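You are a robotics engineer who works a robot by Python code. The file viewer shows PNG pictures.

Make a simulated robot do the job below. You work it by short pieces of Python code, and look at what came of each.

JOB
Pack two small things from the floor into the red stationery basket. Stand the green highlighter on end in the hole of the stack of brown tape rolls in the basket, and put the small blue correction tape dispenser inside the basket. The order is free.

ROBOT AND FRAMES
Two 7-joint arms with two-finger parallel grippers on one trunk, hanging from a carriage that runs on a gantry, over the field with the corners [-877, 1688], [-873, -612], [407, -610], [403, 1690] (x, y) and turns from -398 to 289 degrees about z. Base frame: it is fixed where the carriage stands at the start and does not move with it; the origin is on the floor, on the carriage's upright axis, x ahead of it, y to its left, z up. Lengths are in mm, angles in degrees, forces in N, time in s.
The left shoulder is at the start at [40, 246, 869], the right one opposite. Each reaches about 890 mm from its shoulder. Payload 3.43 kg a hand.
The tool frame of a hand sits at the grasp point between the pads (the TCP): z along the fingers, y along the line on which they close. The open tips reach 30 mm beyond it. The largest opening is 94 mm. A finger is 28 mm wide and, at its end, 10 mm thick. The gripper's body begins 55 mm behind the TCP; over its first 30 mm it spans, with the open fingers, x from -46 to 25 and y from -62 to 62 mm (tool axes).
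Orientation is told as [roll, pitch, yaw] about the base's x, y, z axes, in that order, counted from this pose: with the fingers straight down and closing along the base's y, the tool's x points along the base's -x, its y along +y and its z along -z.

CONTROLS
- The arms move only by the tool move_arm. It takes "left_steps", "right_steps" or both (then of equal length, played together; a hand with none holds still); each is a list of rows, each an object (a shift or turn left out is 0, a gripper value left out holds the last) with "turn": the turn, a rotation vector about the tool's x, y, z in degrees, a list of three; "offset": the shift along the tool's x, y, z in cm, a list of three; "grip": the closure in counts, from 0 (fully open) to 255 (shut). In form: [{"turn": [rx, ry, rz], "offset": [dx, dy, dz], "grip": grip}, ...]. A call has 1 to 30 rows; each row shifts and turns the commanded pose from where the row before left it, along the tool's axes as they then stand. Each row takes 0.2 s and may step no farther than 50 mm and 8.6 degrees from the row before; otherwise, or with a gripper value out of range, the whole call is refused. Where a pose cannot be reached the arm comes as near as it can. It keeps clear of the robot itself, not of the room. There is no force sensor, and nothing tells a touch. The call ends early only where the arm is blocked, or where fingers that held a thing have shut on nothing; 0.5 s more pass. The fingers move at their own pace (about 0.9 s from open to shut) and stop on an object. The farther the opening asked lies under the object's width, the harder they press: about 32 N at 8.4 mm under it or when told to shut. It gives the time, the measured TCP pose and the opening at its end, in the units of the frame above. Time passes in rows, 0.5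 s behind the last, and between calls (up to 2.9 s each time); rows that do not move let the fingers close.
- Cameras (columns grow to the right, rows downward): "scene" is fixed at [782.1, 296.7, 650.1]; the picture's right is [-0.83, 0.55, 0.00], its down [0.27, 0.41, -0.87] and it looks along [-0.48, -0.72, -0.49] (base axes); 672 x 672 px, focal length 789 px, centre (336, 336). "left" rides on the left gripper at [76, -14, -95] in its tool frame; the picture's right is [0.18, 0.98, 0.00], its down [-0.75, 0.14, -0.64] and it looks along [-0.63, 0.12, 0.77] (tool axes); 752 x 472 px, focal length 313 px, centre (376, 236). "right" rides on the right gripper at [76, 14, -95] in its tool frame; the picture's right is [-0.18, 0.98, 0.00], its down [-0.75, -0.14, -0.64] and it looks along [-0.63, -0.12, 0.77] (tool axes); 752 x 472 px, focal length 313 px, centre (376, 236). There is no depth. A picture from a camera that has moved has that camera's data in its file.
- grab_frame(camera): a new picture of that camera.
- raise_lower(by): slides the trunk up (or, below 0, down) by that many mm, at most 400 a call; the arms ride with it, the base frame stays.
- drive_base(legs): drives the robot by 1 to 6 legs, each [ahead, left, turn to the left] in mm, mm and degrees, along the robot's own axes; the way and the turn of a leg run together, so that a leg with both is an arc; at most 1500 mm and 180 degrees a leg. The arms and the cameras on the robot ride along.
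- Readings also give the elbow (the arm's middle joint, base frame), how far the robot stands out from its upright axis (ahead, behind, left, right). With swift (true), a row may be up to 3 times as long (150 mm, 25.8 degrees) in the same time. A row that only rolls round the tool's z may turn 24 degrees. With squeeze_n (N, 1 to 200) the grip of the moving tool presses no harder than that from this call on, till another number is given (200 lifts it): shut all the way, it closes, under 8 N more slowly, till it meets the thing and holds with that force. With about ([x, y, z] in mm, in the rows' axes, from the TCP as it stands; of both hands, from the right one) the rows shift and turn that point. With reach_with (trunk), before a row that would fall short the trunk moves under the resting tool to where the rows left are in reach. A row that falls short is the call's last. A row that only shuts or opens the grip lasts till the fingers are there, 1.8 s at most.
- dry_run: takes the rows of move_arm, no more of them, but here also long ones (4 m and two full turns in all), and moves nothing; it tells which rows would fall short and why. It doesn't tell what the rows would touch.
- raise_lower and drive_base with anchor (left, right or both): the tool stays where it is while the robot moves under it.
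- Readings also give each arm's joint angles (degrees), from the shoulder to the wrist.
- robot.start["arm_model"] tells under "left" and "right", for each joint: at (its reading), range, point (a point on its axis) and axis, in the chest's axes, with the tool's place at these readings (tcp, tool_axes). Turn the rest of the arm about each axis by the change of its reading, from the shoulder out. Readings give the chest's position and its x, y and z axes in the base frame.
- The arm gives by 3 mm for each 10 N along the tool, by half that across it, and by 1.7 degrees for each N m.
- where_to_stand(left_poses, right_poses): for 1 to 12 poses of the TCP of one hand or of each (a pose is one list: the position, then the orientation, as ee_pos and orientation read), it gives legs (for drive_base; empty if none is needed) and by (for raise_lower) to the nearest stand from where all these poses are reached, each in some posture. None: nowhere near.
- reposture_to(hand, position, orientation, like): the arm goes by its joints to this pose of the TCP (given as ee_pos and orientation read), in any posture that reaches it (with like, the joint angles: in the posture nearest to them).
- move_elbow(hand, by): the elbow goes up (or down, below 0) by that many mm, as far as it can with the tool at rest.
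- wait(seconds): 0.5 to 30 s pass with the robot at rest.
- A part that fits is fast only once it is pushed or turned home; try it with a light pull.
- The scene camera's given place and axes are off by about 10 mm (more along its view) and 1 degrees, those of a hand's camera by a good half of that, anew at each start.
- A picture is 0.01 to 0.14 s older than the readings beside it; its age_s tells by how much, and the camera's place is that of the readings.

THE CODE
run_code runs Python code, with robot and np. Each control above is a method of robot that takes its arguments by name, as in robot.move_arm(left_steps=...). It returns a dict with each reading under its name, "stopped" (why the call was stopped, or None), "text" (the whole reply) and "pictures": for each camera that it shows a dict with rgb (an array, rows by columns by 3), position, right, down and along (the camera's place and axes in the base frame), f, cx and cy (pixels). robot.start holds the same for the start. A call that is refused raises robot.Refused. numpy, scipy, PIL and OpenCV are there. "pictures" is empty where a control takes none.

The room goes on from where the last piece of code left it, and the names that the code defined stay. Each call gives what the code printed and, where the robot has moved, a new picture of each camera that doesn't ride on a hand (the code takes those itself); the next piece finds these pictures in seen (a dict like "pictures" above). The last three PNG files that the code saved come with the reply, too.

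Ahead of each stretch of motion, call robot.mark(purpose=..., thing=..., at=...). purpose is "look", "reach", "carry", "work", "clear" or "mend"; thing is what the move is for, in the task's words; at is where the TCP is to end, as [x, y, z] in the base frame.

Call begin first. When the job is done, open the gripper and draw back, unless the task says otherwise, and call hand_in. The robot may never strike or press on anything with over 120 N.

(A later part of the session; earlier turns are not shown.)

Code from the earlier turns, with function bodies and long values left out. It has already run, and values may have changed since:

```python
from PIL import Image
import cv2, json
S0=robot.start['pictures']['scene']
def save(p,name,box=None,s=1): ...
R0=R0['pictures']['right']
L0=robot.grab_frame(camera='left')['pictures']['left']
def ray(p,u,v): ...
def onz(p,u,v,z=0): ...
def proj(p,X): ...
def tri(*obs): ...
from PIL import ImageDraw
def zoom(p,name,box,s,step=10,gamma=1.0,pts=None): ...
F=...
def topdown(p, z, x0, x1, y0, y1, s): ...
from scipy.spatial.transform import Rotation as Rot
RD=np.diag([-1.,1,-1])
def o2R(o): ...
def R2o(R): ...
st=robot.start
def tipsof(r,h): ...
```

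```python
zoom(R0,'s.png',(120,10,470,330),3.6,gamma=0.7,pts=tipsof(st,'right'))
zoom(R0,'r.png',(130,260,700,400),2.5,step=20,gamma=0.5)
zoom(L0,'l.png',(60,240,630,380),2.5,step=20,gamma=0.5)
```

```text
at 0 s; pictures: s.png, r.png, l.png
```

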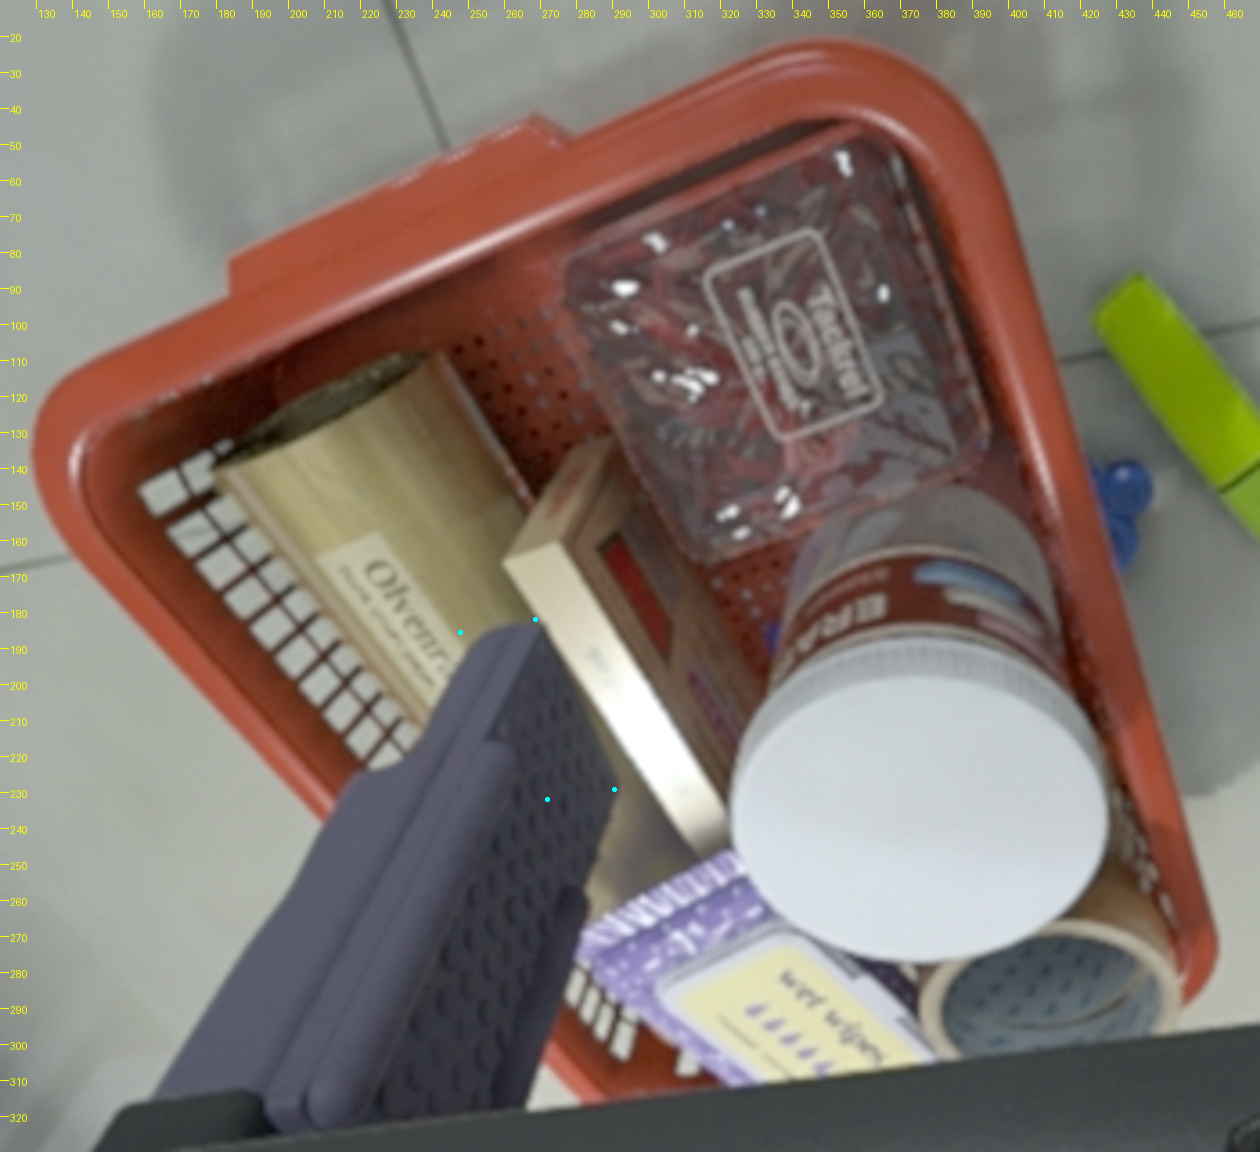

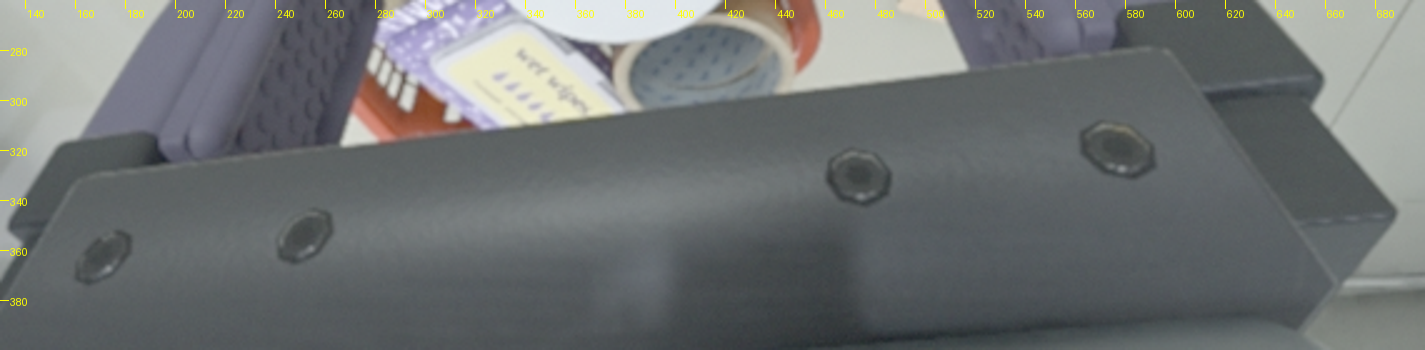

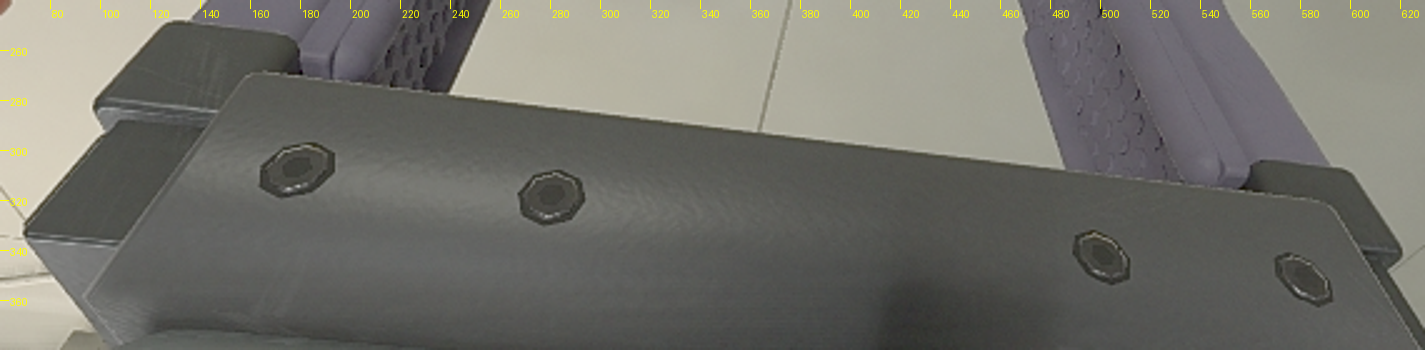

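```python
from scipy.optimize import least_squares
S0['cam']='S';R0['cam']='R';L0['cam']='L'
def corr(p,c):
    B=np.stack([p['right'],p['down'],p['along']],1)
    B2=B@Rot.from_rotvec(np.radians(c[:3])).as_matrix()
    q=dict(p);q['position']=np.array(p['position'])+B@c[3:6];q['right'],q['down'],q['along']=B2.T
    return q
zs=lambda x,y:(S0,280+x/5,560+y/5)
zr=lambda x,y:(R0,470+x/4.2,20+y/4.2)
zl=lambda x,y:(L0,220+x/4.2,70+y/4.2)
zr2=lambda x,y:(R0,120+x/3.6,10+y/3.6)
zs2=lambda x,y:(S0,40+x/3,280+y/3)
F.update({
'ink1':[zs(846,241),zr(1070,374),zl(332,322)],
'ink2':[zs(637,341),zr(962,549),zl(315,465)],
'ink3':[zs(727,431),zr(1058,520),zl(398,466)],
'ink4':[zs(892,348),zr(1149,379),zl(416,356)],
'ink5':[zs(956,455),zl(498,380)],
'ink6':[zs(810,530),zl(477,475)],
'inkc':[zs(313,415),zr(796,748),zl(250,619)],
'nb1':[zs(250,157),zr(529,665)],
'nb2':[zs(805,57),zr(822,236),zl(139,120)],
'lab':[zs(623,210),zr(789,456)],
'lab2':[zs(686,193),zr(822,404)],
'h1':[zs2(786,117),zr2(229,260)],
'h2':[zs2(896,178),zr2(535,113)],
})
F.pop('cap_top',None); F.pop('tail_top',None)
def TW(r,h,x): return np.array(r[h+'_ee_pos'])+o2R(r[h+'_orientation'])@np.array(x,float)
def linepts(p,a,b,n=8,w=5):
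    g=cv2.GaussianBlur(np.asarray(p['rgb']).astype(np.float32).mean(2),(0,0),0.7)
    a=np.array(a,float);b=np.array(b,float);t=(b-a)/np.linalg.norm(b-a);nn=np.array([-t[1],t[0]]);out=[]
    from scipy.ndimage import map_coordinates
    for s in np.linspace(0.05,0.95,n):
        c=a+(b-a)*s;o=np.arange(-w,w,0.1)
        pr=sum(map_coordinates(g,[(c[1]+k*t[1]+o*nn[1])-.5,(c[0]+k*t[0]+o*nn[0])-.5],order=3,mode='nearest') for k in(-2,-1,0,1,2))
        out.append((p,*(c+nn*o[np.argmin(pr)])))
    return out
LX=linepts(L0,(58,48),(235,81),3)+linepts(L0,(340,101),(745,178),4)+linepts(R0,(460,101),(630,68),3)+linepts(R0,(2,191),(132,166),3)+linepts(S0,(341,479),(428,568),3)+linepts(S0,(120,254),(186,322),3)
LY0=linepts(L0,(433,3),(365,288),5)+linepts(R0,(750,172),(668,304),3)
LY1=linepts(R0,(224,2),(243,49),3)+linepts(S0,(2,485),(95,453),3)+linepts(S0,(372,357),(560,292),3)
keys=list(F)
def resid(v,show=False):
    C={'S':v[0:6],'R':v[6:12],'L':v[12:18]}
    sx,sz,y1,y2,tw,X0,Y0,T,ang=v[18:27]
    P=v[27:].reshape(-1,3)
    cache={}
    def cp(p):
        if id(p) not in cache: cache[id(p)]=corr(p,C[p['cam']])
        return cache[id(p)]
    r=[]
    r+=list(C['S']/np.array([.7,.7,.7,6,6,12]))+list(C['R']/np.array([.45,.45,.45,3,3,5]))+list(C['L']/np.array([.45,.45,.45,3,3,5]))
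    r+=[(tw-13.5)/.7,(T-600)/3,ang/0.3]
    def ob(p,X,u,vv,s=0.6,n=''):
        e=(proj(cp(p),X)-[u,vv]); r.extend(e/s)
        if show and np.abs(e).max()>1: print(n,p['cam'],e.round(1))
    for k,X in zip(keys,P):
        for p,u,vv in F[k]: ob(p,X,u,vv,2.0 if k in('band_top','lid_c') else 0.6,k)
    for h,x,u,vv in [('right',(-tw,-47,30),307.3,253.6),('right',(tw,-47,30),325.8,249.2),('right',(-tw,56.5,30),354.5,284.8),('right',(tw,56.5,30),373.7,279.2),('right',(-tw,47,30),350,282),
        ('left',(-tw,-47,30),554,417.5),('left',(tw,-47,30),576.6,407.5),('left',(-tw,-56.5,30),546.7,412),('left',(-tw,47,30),647,480),('left',(-tw,56.5,30),657.5,486)]:
        ob(S0,TW(st,h,x),u,vv,0.9,'tipS')
    for x,(p,u,vv) in [((tw,47,30),zr(57,523)),((-tw,47,30),zr(52,750)),((tw,-47,30),zr2(540,621)),((-tw,-47,30),zr2(619,787))]: ob(p,TW(st,'right',x),u,vv,0.9,'tipR')
    for x,(p,u,vv) in [((tw,47,30),zl(1101,450)),((-tw,47,30),zl(1015,643)),((tw,-47,30),zl(212,293)),((-tw,-47,30),zl(220,525))]: ob(p,TW(st,'left',x),u,vv,0.9,'tipL')
    for y,(a,b) in zip((-y2,-y1,y1,y2),[(103,257),(304,236),(858,176),(1117,149)]): ob(R0,TW(st,'right',(sx,y,sz)),130+a/2.5,260+b/2.5,0.9,'scR')
    for y,(a,b) in zip((-y2,-y1,y1,y2),[(297,169),(551,197),(1101,257),(1304,279)]): ob(L0,TW(st,'left',(sx,y,sz)),60+a/2.5,240+b/2.5,0.9,'scL')
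    a=np.radians(ang)
    for p,u,vv in LX:
        X=onz(cp(p),u,vv,0); r.append((X[0]+a*X[1]-X0)/1.0)
    for Ls,Y in((LY0,Y0),(LY1,Y0-T)):
        for p,u,vv in Ls:
            X=onz(cp(p),u,vv,0); r.append((X[1]-a*X[0]-Y)/1.2)
    if show: print(np.round(r[-len(LX)-len(LY0)-len(LY1):],1))
    return np.array(r)
v0=np.concatenate([np.zeros(18),[22,-62,22,42,13.5,360,40,600,0],np.concatenate([tri(*F[k])[0] for k in keys])])
sol=least_squares(resid,v0,loss='soft_l1')
v=sol.x; resid(v,True)
np.set_printoptions(suppress=True,precision=2)
sd=np.sqrt(np.diag(np.linalg.inv(sol.jac.T@sol.jac)))
print(v[:18].reshape(3,6),sd[:18].reshape(3,6),v[18:27])
for k,X,s in zip(keys,v[27:].reshape(-1,3),sd[27:].reshape(-1,3)): print(k,X,s)
CAL={'scene':v[0:6],'right':v[6:12],'left':v[12:18]}
S=corr(S0,CAL['scene']);Rc=corr(R0,CAL['right']);Lc=corr(L0,CAL['left'])
```

```text
small_reel R [0.2 2.2]
lid_c S [1.1 0.8]
h2 S [1.1 0.2]
tipS S [-0.5 -1.1]
tipS S [1.1 0.9]
tipR R [ 1.4 -0.1]
[-0.2 -0.2 -0.2 -0.1 -0.1 -0.2 -0.1 -0.  -0.1 -0.1  0.3  0.3  0.3  0.3
  0.6  0.6 -0.2 -0.6 -0.3  0.1 -0.  -0.1 -0.2 -0.4  0.2  0.2  0.  -0.
 -0.  -0.  -0.1 -0.  -0.1  1.   1.5 -4.7]
[[-0.61 -0.91 -0.13  2.36  1.3  -9.91]
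 [ 0.35 -0.37  0.35 -0.33  1.3   0.91]
 [-0.03 -0.55  0.02  0.88  2.86  0.5 ]] [[0.09 0.13 0.09 2.16 1.51 1.85]
 [0.13 0.07 0.07 0.26 0.37 0.56]
 [0.14 0.09 0.08 0.3  0.39 0.56]] [ 24.66 -62.89  20.87  38.06  13.54 367.32  37.88 597.49  -0.04]
band_top [ 409.04 -334.31   13.37] [1.52 1.73 2.37]
small_reel [ 411.55 -374.95   11.69] [0.9  0.75 1.1 ]
big_reel [ 428.77 -386.29   11.51] [0.86 1.38 1.44]
mid_reel [ 409.6  -390.67   13.17] [0.82 1.36 1.33]
lid_c [ 440.06 -452.7   132.28] [2.39 2.11 2.76]
ink1 [411.34 -80.6   44.02] [0.75 0.54 0.66]
ink2 [457.93 -84.61  42.49] [0.81 0.59 0.7 ]
ink3 [455.19 -60.91  40.19] [0.82 0.58 0.69]
ink4 [418.31 -57.92  41.27] [0.76 0.55 0.66]
ink5 [422.68 -34.73  38.82] [0.83 0.65 0.99]
ink6 [454.91 -37.56  37.9 ] [0.9  0.71 1.04]
inkc [ 518.42 -104.26   42.34] [0.89 0.63 0.71]
nb1 [ 486.51 -176.69   23.24] [0.89 0.68 0.79]
nb2 [ 374.36 -135.54   23.05] [0.69 0.55 0.73]
lab [ 431.43 -123.88   23.81] [0.86 0.65 0.78]
lab2 [ 418.07 -120.44   23.71] [0.84 0.64 0.77]
h1 [ 276.21 -584.83   89.88] [0.68 1.17 1.4 ]
h2 [ 262.42 -502.8    90.13] [0.65 0.83 1.36]
at 0 s; pictures: none, as the robot has not moved
```

```python
def hcat(ims):
    W=sum(i.width for i in ims);H=max(i.height for i in ims);o=Image.new('RGB',(W,H));x=0
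    for i in ims:o.paste(i,(x,0));x+=i.width
    return o
hcat([topdown(p,12,320,470,-420,-290,4.5) for p in (S,Rc,Lc)]).save('s.png')
hcat([topdown(p,91,240,640,-680,-320,2.2) for p in (S,Rc)]).save('r.png')
hcat([topdown(p,0,240,600,-470,-290,2.5) for p in (S,Lc)]).save('l.png')
# tape ring top, inner edge
z7=lambda x,y:(S,120+x/7,375+y/7)
zrc=lambda x,y:(Rc,120+x/3.6,10+y/3.6)
inner=[z7(143,280),z7(200,355),z7(320,381),z7(460,358),z7(570,295),z7(612,222),z7(560,148),z7(430,115),z7(300,132),z7(190,195),
 zrc(939,1010),zrc(975,960),zrc(1065,934),zrc(1135,952),zrc(1162,1000),zrc(962,1050)]
def fitc(obs,x0):
    def f(v): return [np.linalg.norm(onz(p,u,w,v[2])[:2]-v[:2])-v[3] for p,u,w in obs]
    s=least_squares(f,x0);return s.x,s.fun
print(fitc(inner,[550,-430,110,38]))
lid=[zs2(472,262),zs2(600,190),zs2(729,255),zs2(600,330),zs2(520,312),zs2(690,305),zrc(732,820),zrc(920,676),zrc(1108,820),zrc(920,961),zrc(790,718),zrc(1050,718)]
print(fitc(lid,[440,-450,130,50]))
print('label corner',tri((S,*zs2(829,322)[1:]),zrc(703,272)),tri((S,*zs2(740,365)[1:]),zrc(781,445)))
```

```text
(array([ 540.5 , -426.26,  122.72,   37.71]), array([ 0.73,  0.88,  0.06, -1.01, -1.02,  0.3 , -0.01,  0.13,  0.47,
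       -0.45,  0.6 , -0.42,  0.38,  1.14, -0.23, -1.54]))
(array([ 429.7 , -447.64,  148.48,   50.62]), array([-1.95,  2.53,  3.99,  4.37, -2.45,  4.8 ,  1.31, -3.4 , -3.59,
        0.93, -1.66, -4.9 ]))
label corner (array([ 311.3, -489. ,   34.7]), [0.3, 0.3]) (array([ 363.6, -481. ,   34.7]), [0.1, 0.1])
at 0 s; pictures: s.png, r.png, l.png
```

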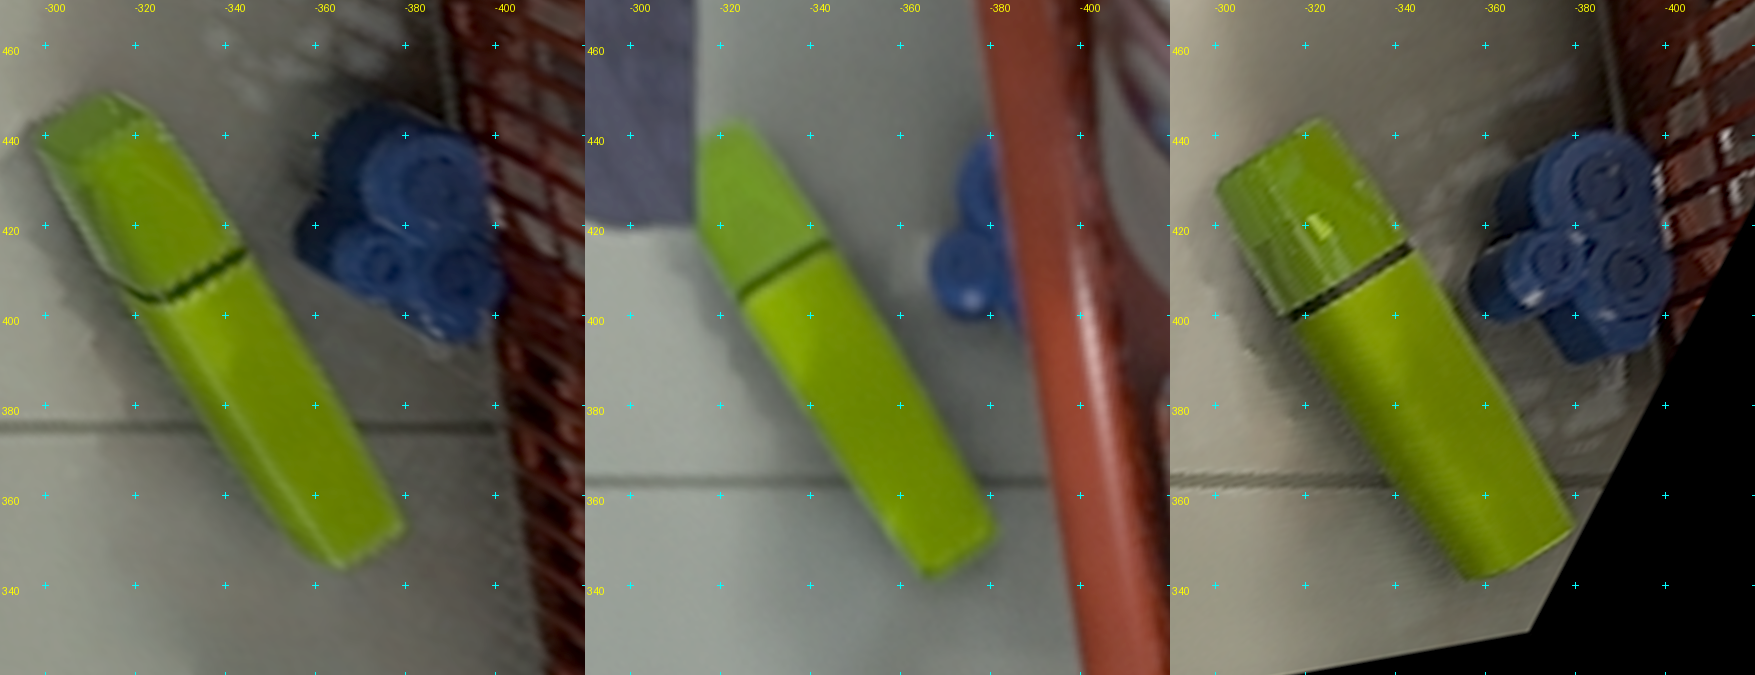

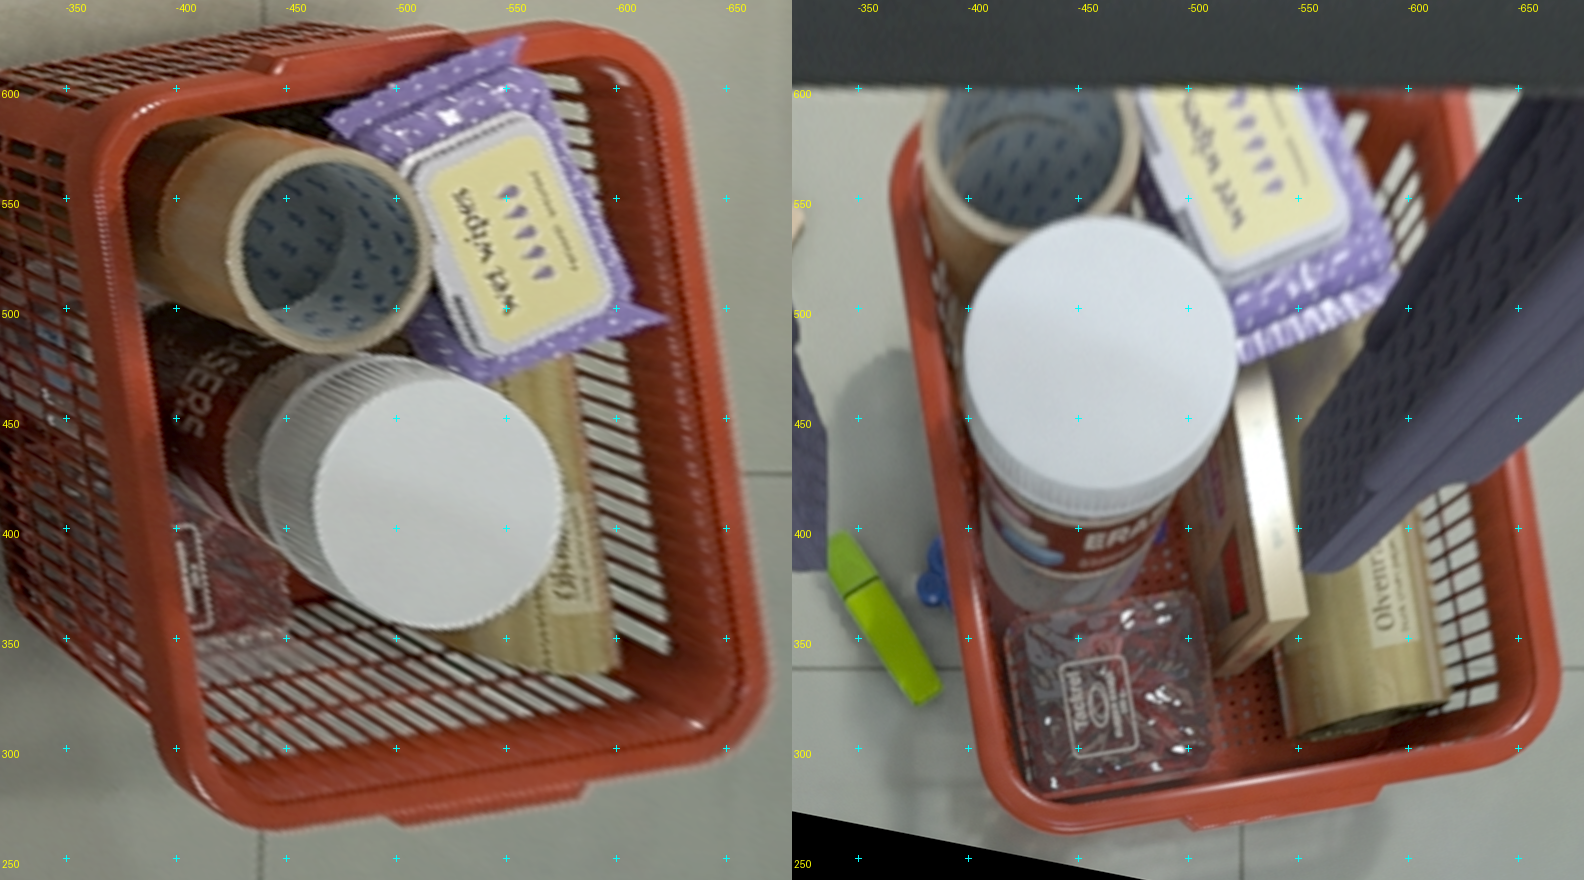

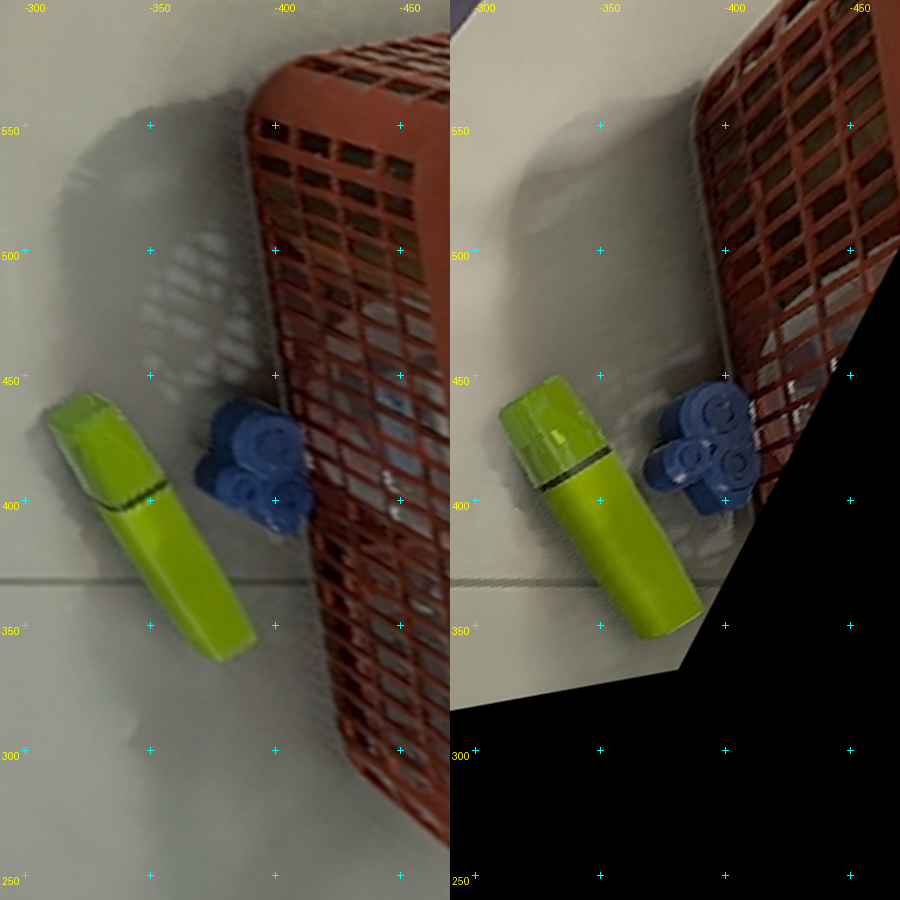

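```python
def Rz(a): return Rot.from_euler('z',a,degrees=True).as_matrix()
def Ry(a): return Rot.from_euler('y',a,degrees=True).as_matrix()
def ori(yaw,tilt): return Rz(yaw)@Ry(tilt)@RD
def rows_of(P,R,poses,grips=None):
    rows=[]
    for i,(P2,R2) in enumerate(poses):
        row={'offset':[float(x) for x in R.T@(np.array(P2)-P)/10],'turn':[float(x) for x in Rot.from_matrix(R.T@R2).as_rotvec(degrees=True)]}
        if grips is not None and grips[i] is not None: row['grip']=int(grips[i])
        rows.append(row);P,R=np.array(P2,float),R2
    return rows
print('table legs',onz(S,333,244,0),onz(S,221,171,0))
hd=np.array([np.cos(np.radians(31.8)),np.sin(np.radians(31.8)),0])
capend=np.array([438.5,-316.5,0])
def pickpose(th,a=16):
    R=ori(31.8,th);A=capend-hd*a+[0,0,1.5]
    return A-R@np.array([-13.5,0,30]),R
P0=np.array(st['right_ee_pos']);Rr0=o2R(st['right_orientation'])
def emu(stand,poses):
    out=[]
    for s in(0.33,0.66,1):
        M=Rz(-stand[2]*s); out.append((M@(P0-np.array([stand[0]*s,stand[1]*s,0]))+[-2,0,0],M@Rr0))
    for P,R in poses: out.append((M@(np.array(P)-np.array([stand[0],stand[1],-22]))+[-2,0,0],M@R))
    return robot.dry_run(right_steps=rows_of(P0,Rr0,out))
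for th in (42,46,49):
    Pp,Rp=pickpose(th)
    print(th,Pp,R2o(Rp),'wrist',Pp-190*Rp[:,2])
    poses=[(Pp+[0,0,70],Rp),(Pp,Rp),(Pp+[0,0,100],Rp),([500,-360,230],ori(-25,10)),([540,-426,260],ori(-80,-33)),([540,-426,110],ori(-80,-33)),([540,-400,200],ori(-80,-33)),([410,-330,140],ori(-81,-26)),([414,-380,35],ori(-81,-26)),([400,-340,180],ori(-81,-26)),([330,-460,180],ori(-81,-26)),([330,-460,70],ori(-81,-26))]
    print(robot.where_to_stand(right_poses=[[*map(float,P),*map(float,R2o(R))] for P,R in poses])['text'])
    for stand in[(300,-130,50),(340,-110,50)]:
        print(stand,emu(stand,poses)['text'])
```

```text
table legs [ -22.43 -967.45    0.  ] [  -34.88 -1525.89     0.  ]
42 [ 433.44 -319.64   32.83] [-0.  42.  31.8] wrist [ 541.49 -252.65  174.03]
legs: None
by: None
(300, -130, 50) every row is in reach
(340, -110, 50) every row is in reach
46 [ 435.27 -318.5    32.05] [ 0.  46.  31.8] wrist [ 551.43 -246.48  164.04]
legs: None
by: None
(300, -130, 50) every row is in reach
(340, -110, 50) every row is in reach
49 [ 436.62 -317.67   31.37] [ 0.  49.  31.8] wrist [ 558.49 -242.1   156.02]
legs: None
by: None
(300, -130, 50) every row is in reach
(340, -110, 50) every row is in reach
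at 0 s; pictures: scene
```

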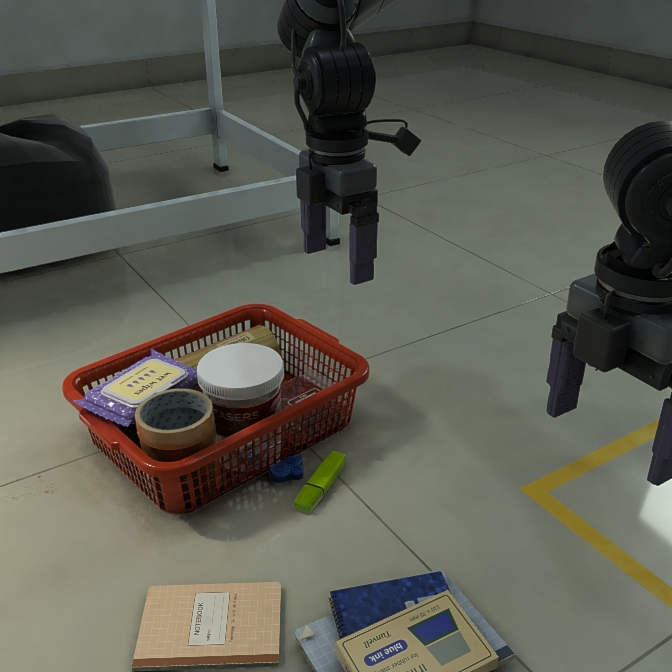

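```python
for th in (50,52,54,56,58,60):
    Pp,Rp=pickpose(th)
    stand=(340,-110,50)
    sh=np.array([stand[0],stand[1],846.3])+Rz(50)@np.array([41.5,-247,0])
    r=emu(stand,[(Pp+[0,0,70],Rp),(Pp,Rp)])
    print(th,sh,np.linalg.norm(Pp-190*Rp[:,2]-sh),r['text'])
print({k:v for k,v in r.items() if k!='text'})
# finger shape from scene picture, in tool frame
def onplane_tool(p,u,v,r,h,ax,val):
    o,d=ray(p,u,v);R=o2R(r[h+'_orientation']);o=R.T@(o-np.array(r[h+'_ee_pos']));d=R.T@d
    return o+d*(val-o[ax])/d[ax]
z5=lambda x,y:(S,280+x/5.5,110+y/5.5)
z4=lambda x,y:(S,530+x/4.5,270+y/4.5)
print('step L',onplane_tool(*z4(75,503),st,'left',0,-15),onplane_tool(*z4(233,515),st,'left',1,-47))
print('step R',onplane_tool(*z5(418,843),st,'right',0,-15),onplane_tool(*z5(533,812),st,'right',0,15))
print('step Rcam',onplane_tool(Rc,*zr(322,642)[1:],st,'right',0,15),onplane_tool(Rc,*zr(95,880)[1:],st,'right',1,47))
print('box',[onplane_tool(*z4(*q),st,'left',0,-46) for q in[(195,385),(335,460),(365,272),(222,205)]])
print('cam',[onplane_tool(*z5(*q),st,'right',1,14) for q in[(712,252),(775,170),(680,93),(625,180)]])
print('grey',[onplane_tool(*z5(*q),st,'right',0,-27) for q in[(335,472),(333,340),(342,575)]],[onplane_tool(*z5(*q),st,'right',1,46) for q in[(530,430),(530,305)]])
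```

```text
50 [ 555.89 -236.98  846.3 ] 693.072213737223 every row is in reach
52 [ 555.89 -236.98  846.3 ] 698.7787543282558 every row is in reach
54 [ 555.89 -236.98  846.3 ] 704.6974739355725 every row is in reach
56 [ 555.89 -236.98  846.3 ] 710.8159534871626 right hand would fall short: row 5 (row 5: the arm is stretched; short by 9.0 mm and 0.0 degrees; no clear posture reaches the last pose from here; it does with the tool turned by [-9.0, -28.0, 0.0] degrees about the base axes; with reach_with the robot looks for a place from which the rows are in reach)
58 [ 555.89 -236.98  846.3 ] 717.1217229621033 right hand would fall short: row 5 (row 5: the arm is stretched; short by 17.0 mm and 0.0 degrees; no clear posture reaches the last pose from here; it does with the tool turned by [-9.0, -28.0, 0.0] degrees about the base axes; with reach_with the robot looks for a place from which the rows are in reach)
60 [ 555.89 -236.98  846.3 ] 723.602305774012 right hand would fall short: row 5 (row 5: the arm is stretched; short by 20.0 mm and 0.0 degrees; no clear posture reaches the last pose from here; with reach_with the robot looks for a place from which the rows are in reach)
{'stopped': None, 'right hand would fall short': 'row 5 (row 5: the arm is stretched; short by 20.0 mm and 0.0 degrees; no clear posture reaches the last pose from here; with reach_with the robot looks for a place from which the rows are in reach)', 'pictures': {}}
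step L [-15.   -60.63  -0.28] [ 13.74 -47.     5.27]
step R [-15.    62.21   1.46] [15.   60.57  2.68]
step Rcam [15.   59.19 -1.47] [-18.29  47.    12.41]
box [array([-46.  , -14.06, -60.44]), array([-46.  ,  15.08, -61.36]), array([-46.  ,  13.85, -95.22]), array([-46.  , -14.79, -93.98])]
cam [array([ 92.55,  14.  , -90.94]), array([ 108.65,   14.  , -106.02]), array([  82.37,   14.  , -126.51]), array([  68.78,   14.  , -110.39])]
grey [array([-27.  ,  49.93, -76.78]), array([ -27.  ,   49.36, -103.35]), array([-27.  ,  52.37, -56.11])] [array([ 22.7 ,  46.  , -74.45]), array([  22.07,   46.  , -100.57])]
at 0 s; pictures: scene
```

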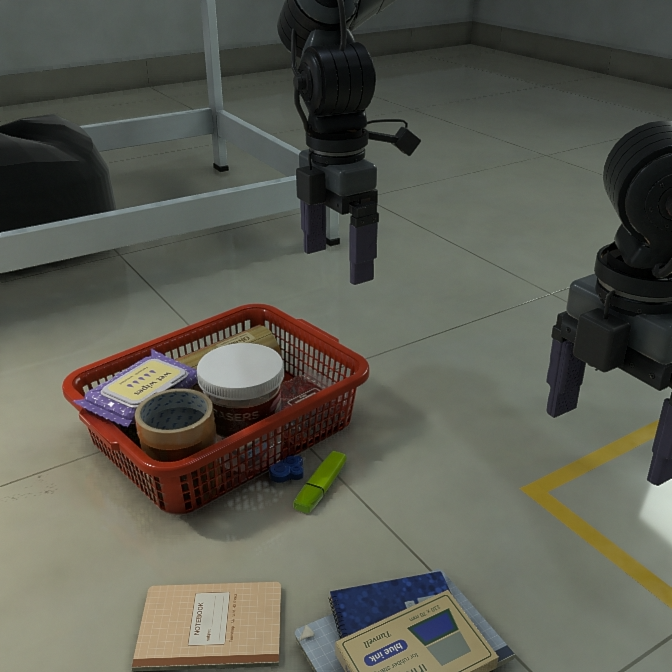

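```python
Pp,Rp=pickpose(49)
robot.mark(purpose='reach',thing='green highlighter',at=[float(x) for x in Pp])
r=robot.raise_lower(by=-22)
print(r['text'])
r=robot.drive_base(legs=[[260.5,-252.4,50]],anchor='right')
print(r['text'])
last=r
```

```text
t: 0.7
left_ee_pos: [320.0, -5.5, 263.5]
left_orientation: [0.0, 0.0, 0.0]
left_gripper_width: 94.0
left_joint angles: [-1.7, 1.3, -42.4, 88.6, 3.5, -86.6, 38.9]
left_elbow: [54.2, 235.4, 506.8]
right_ee_pos: [315.0, -425.3, 258.2]
right_orientation: [0.0, 0.0, 0.0]
right_gripper_width: 94.3
right_joint angles: [-6.7, 47.1, -12.4, 88.4, -67.1, -41.9, 81.8]
right_elbow: [45.0, -491.1, 606.8]
trunk travel left (down, up): [0.0, 781.0]
robot x, y, heading: [-2.2, -0.1, 0.1]
stands out: [374.0, 94.0, 318.0, 565.0]
chest position: [-0.7, 1.3, 846.8]
chest axes: [[1.0, 0.0, -0.0003], [0.0, 1.0, 0.0002], [0.0003, -0.0002, 1.0]]
t: 4.4
left_ee_pos: [424.4, 20.3, 263.1]
left_orientation: [0.0, 0.1, 19.7]
left_gripper_width: 94.0
left_joint angles: [-1.7, 1.2, -42.4, 88.5, 3.5, -86.4, 38.9]
left_elbow: [93.4, 153.5, 506.9]
right_ee_pos: [311.7, -426.9, 258.2]
right_orientation: [0.0, -0.1, -0.7]
right_gripper_width: 94.3
right_joint angles: [-61.9, 47.5, 2.1, 115.0, -29.8, -40.9, 84.1]
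right_elbow: [147.5, -599.4, 713.5]
trunk travel left (down, up): [0.0, 781.0]
robot x, y, heading: [118.6, -85.1, 19.6]
stands out: [375.0, 228.0, 318.0, 577.0]
chest position: [120.0, -80.2, 846.9]
chest axes: [[0.9421, 0.3353, -0.0001], [-0.3353, 0.9421, 0.0001], [0.0002, -0.0001, 1.0]]
cut short: leg 1
at 4 s; pictures: scene
```

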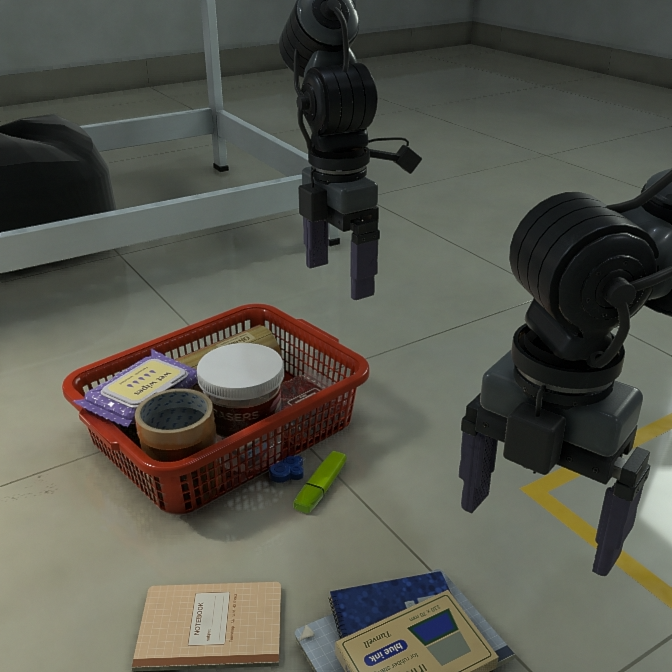

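```python
from scipy.interpolate import CubicSpline, PchipInterpolator
from scipy.spatial.transform import Slerp
def cur(r=None):
    r=r or last
    return np.array(r['right_ee_pos'],float),o2R(r['right_orientation'])
def timed(f,vmax=40,wmax=7.5,ramp=2.5,nmin=2):
    # f(s)->(P,R), s in 0..1 ; even pace with eased ends
    ss=np.linspace(0,1,301);Q=[f(s) for s in ss]
    c=np.concatenate([[0],np.cumsum([max(np.linalg.norm(b[0]-a[0])/vmax,np.degrees(Rot.from_matrix(a[1].T@b[1]).magnitude())/wmax,1e-9) for a,b in zip(Q,Q[1:])])])
    n=nmin
    while True:
        w=np.minimum(1,np.minimum(np.arange(n)+1,n-np.arange(n))/ramp)
        if w.sum()>=c[-1]: break
        n+=1
    return [f(np.interp(x,c,ss)) for x in np.cumsum(w)/w.sum()*c[-1]]
def bez(pts,s):
    pts=[np.array(p,float) for p in pts]
    while len(pts)>1: pts=[a+(b-a)*s for a,b in zip(pts,pts[1:])]
    return pts[0]
def slerp(Ra,Rb,s): return Ra@Rot.from_rotvec(Rot.from_matrix(Ra.T@Rb).as_rotvec()*s).as_matrix()
def gcount(w): return int(round(255*(1-w/94)))
def brief(r):
    print('stopped',r['stopped']);print('\n'.join(l for l in r['text'].split('\n') if not l.startswith(('left_','chest axes','stands'))))
P,R=cur()
T=Pp+[0,0,110]
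poses=timed(lambda s:(bez([P,(P+T)/2+[10,15,25],T],s),slerp(R,Rp,s)))
rows=rows_of(P,R,poses,[gcount(50)]*len(poses))
d=robot.dry_run(right_steps=rows);print(len(rows),d['text'])
if 'every row' in d['text']:
    last=robot.move_arm(right_steps=rows);brief(last);print(T,last['pictures'].keys())
```

```text
10 every row is in reach
stopped None
t: 8.5
right_ee_pos: [437.9, -320.6, 141.8]
right_orientation: [0.3, 49.0, 31.8]
right_gripper_width: 49.8
right_joint angles: [12.1, 10.4, -0.1, 33.6, -49.2, -94.7, 32.1]
right_elbow: [356.4, -326.5, 528.6]
right joints allow a turn about the tool's z of: [240.0, -220.0]
trunk travel left (down, up): [0.0, 781.0]
robot x, y, heading: [118.7, -85.1, 19.6]
chest position: [120.1, -80.4, 847.3]
[ 436.62 -317.67  141.37] dict_keys([])
at 8 s; pictures: scene
```

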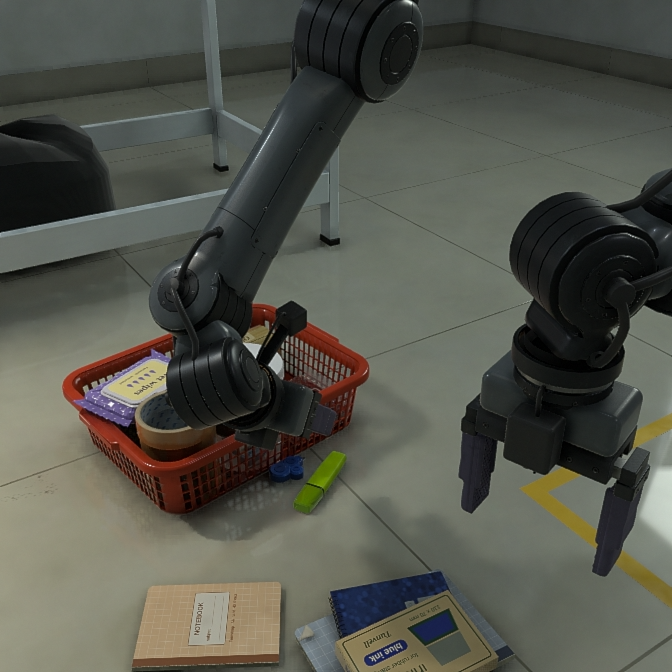

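```python
def grab(c='right'):
    p=robot.grab_frame(camera=c)['pictures'][c]
    q=corr(p,CAL[c]);q['raw']=p;return q
R1=grab()
x,y,h=last['robot x, y, heading'];dh=50-h
leg=Rz(-(h+dh/2))@np.array([332-x,-113-y,0])/(2*np.sin(np.radians(dh/2))/np.radians(dh))
last=robot.drive_base(legs=[[float(leg[0]),float(leg[1]),float(dh)]],anchor='right');brief(last)
R2=grab();L2=grab('left')
save(R2,'r.png',None,1.7);save(L2,'l.png',None,1.4)
hcat([topdown(p,12,320,470,-420,-290,5.5) for p in (R1,R2)]).save('s.png')
```

```text
stopped None
t: 13.3
right_ee_pos: [433.0, -321.5, 141.3]
right_orientation: [-0.3, 48.9, 31.4]
right_gripper_width: 49.8
right_joint angles: [-34.2, -1.9, 16.8, 70.0, -60.6, -81.7, 56.4]
right_elbow: [436.5, -362.8, 550.2]
trunk travel left (down, up): [-1.0, 780.0]
robot x, y, heading: [333.7, -110.0, 49.4]
chest position: [331.5, -110.6, 847.8]
at 13 s; pictures: scene, r.png, l.png, s.png
```

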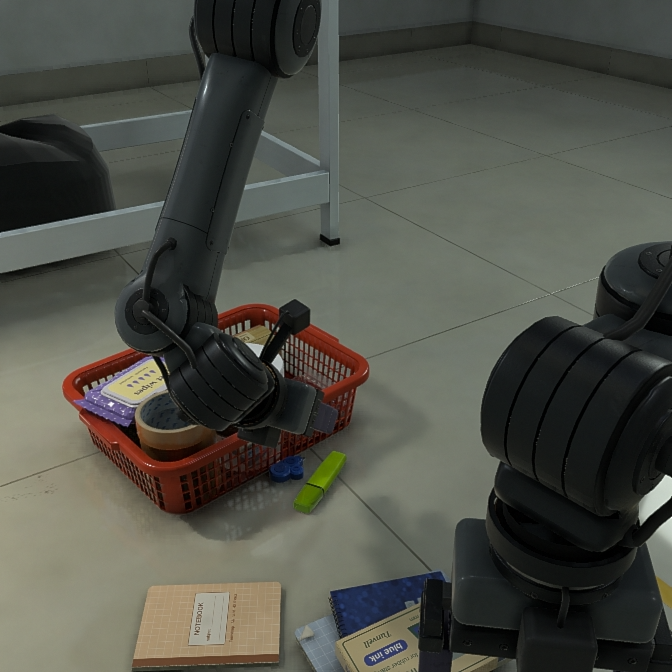

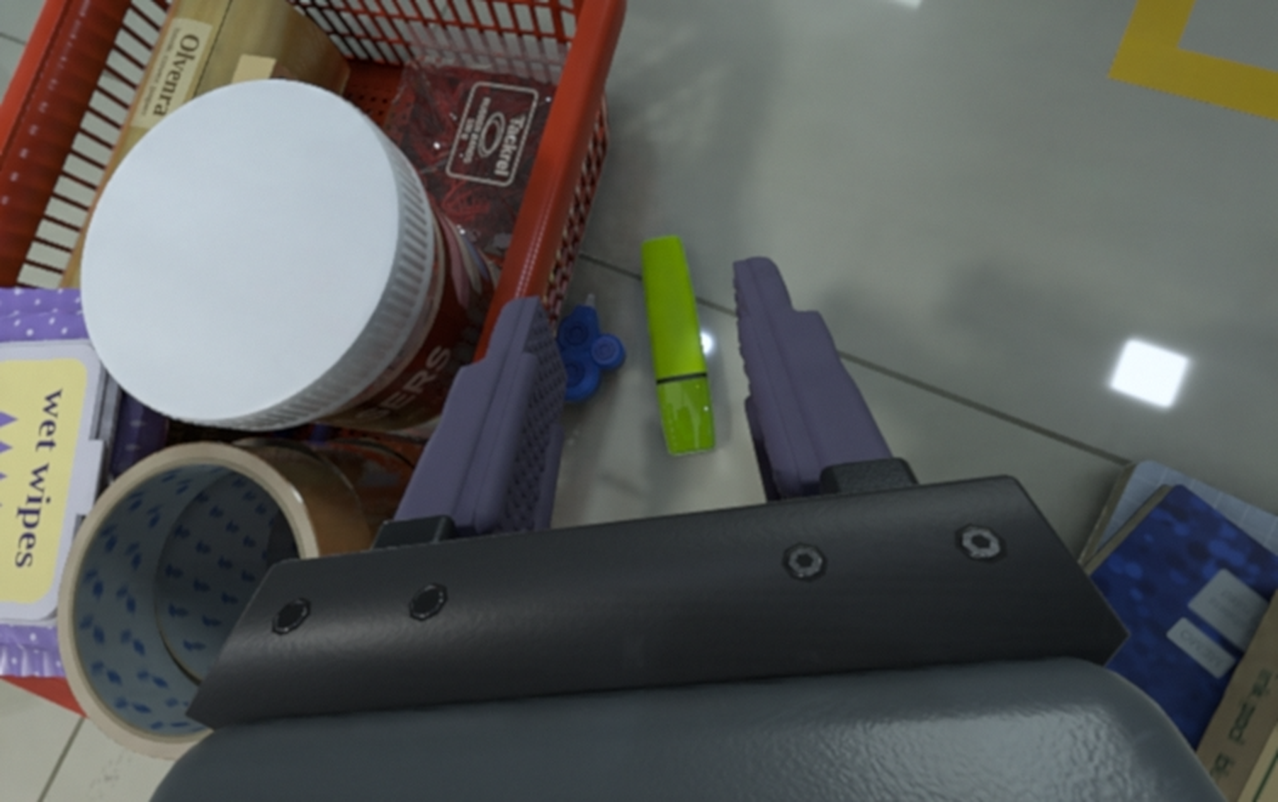

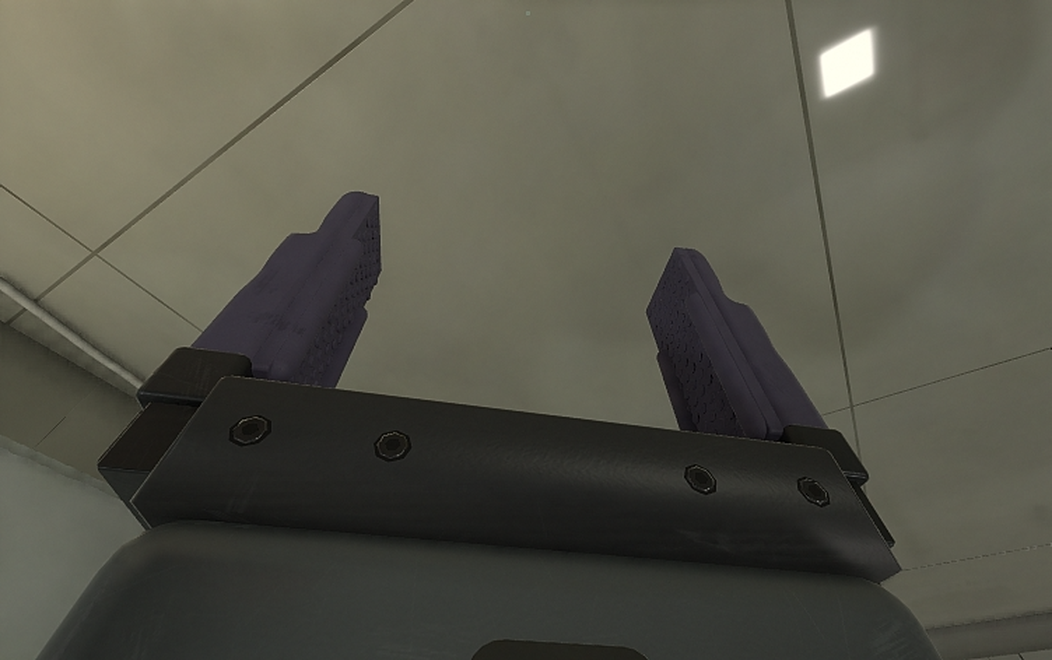

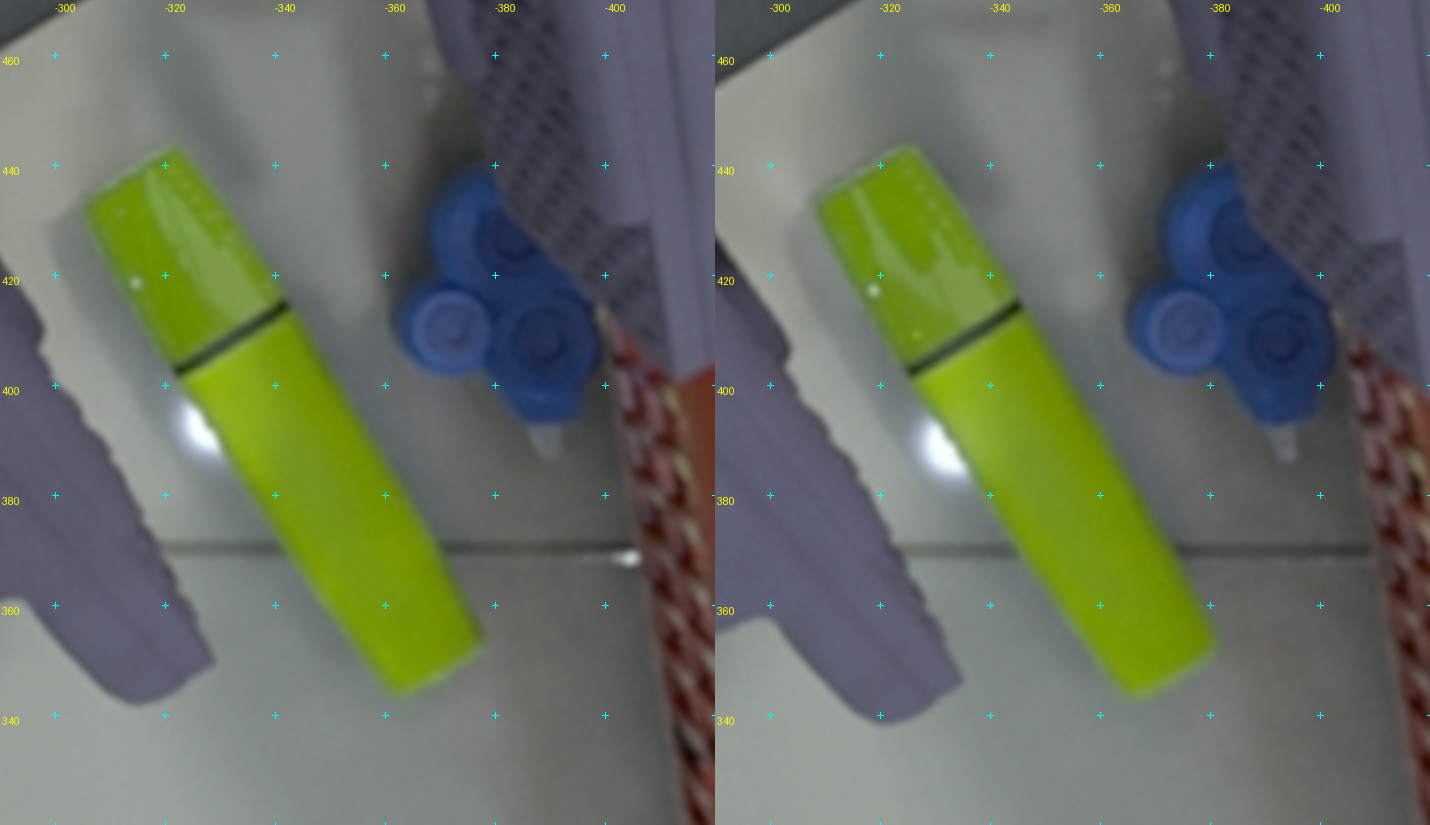

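```python
def go(f,grip=None,vmax=40,wmax=7.5,ramp=2.5,extra=(),P0=None,**kw):
    P,R=P0 or cur()
    poses=timed(f,vmax,wmax,ramp)
    g=None if grip is None else ([grip]*len(poses) if not callable(grip) else [grip(i,len(poses),poses[i]) for i in range(len(poses))])
    rows=rows_of(P,R,poses,g)+list(extra)
    d=robot.dry_run(right_steps=rows);print(len(rows),d['text'])
    global last
    if 'every row' in d['text']:
        last=robot.move_arm(right_steps=rows,**kw);brief(last)
def line(T,RT):
    P,R=cur();T=np.array(T,float)
    return lambda s:(P+(T-P)*s,slerp(R,RT,s))
go(line(Pp+[0,0,22],Rp),vmax=25)
print(Pp)
R3=grab();save(R3,'r.png',None,1.7)
im=topdown(R3,12,320,470,-420,-290,7);im.save('s.png')
```

```text
6 every row is in reach
stopped None
t: 15.0
right_ee_pos: [437.7, -318.2, 53.6]
right_orientation: [-0.3, 48.9, 31.4]
right_gripper_width: 49.8
right_joint angles: [-18.3, 5.0, 1.8, 37.6, -38.6, -62.5, 43.3]
right_elbow: [519.5, -315.6, 515.2]
right joints allow a turn about the tool's z of: [170.0, -330.0]
trunk travel left (down, up): [-1.0, 780.0]
robot x, y, heading: [333.7, -109.9, 49.4]
chest position: [331.1, -110.2, 847.8]
[ 436.62 -317.67   31.37]
at 15 s; pictures: scene, r.png, s.png
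```

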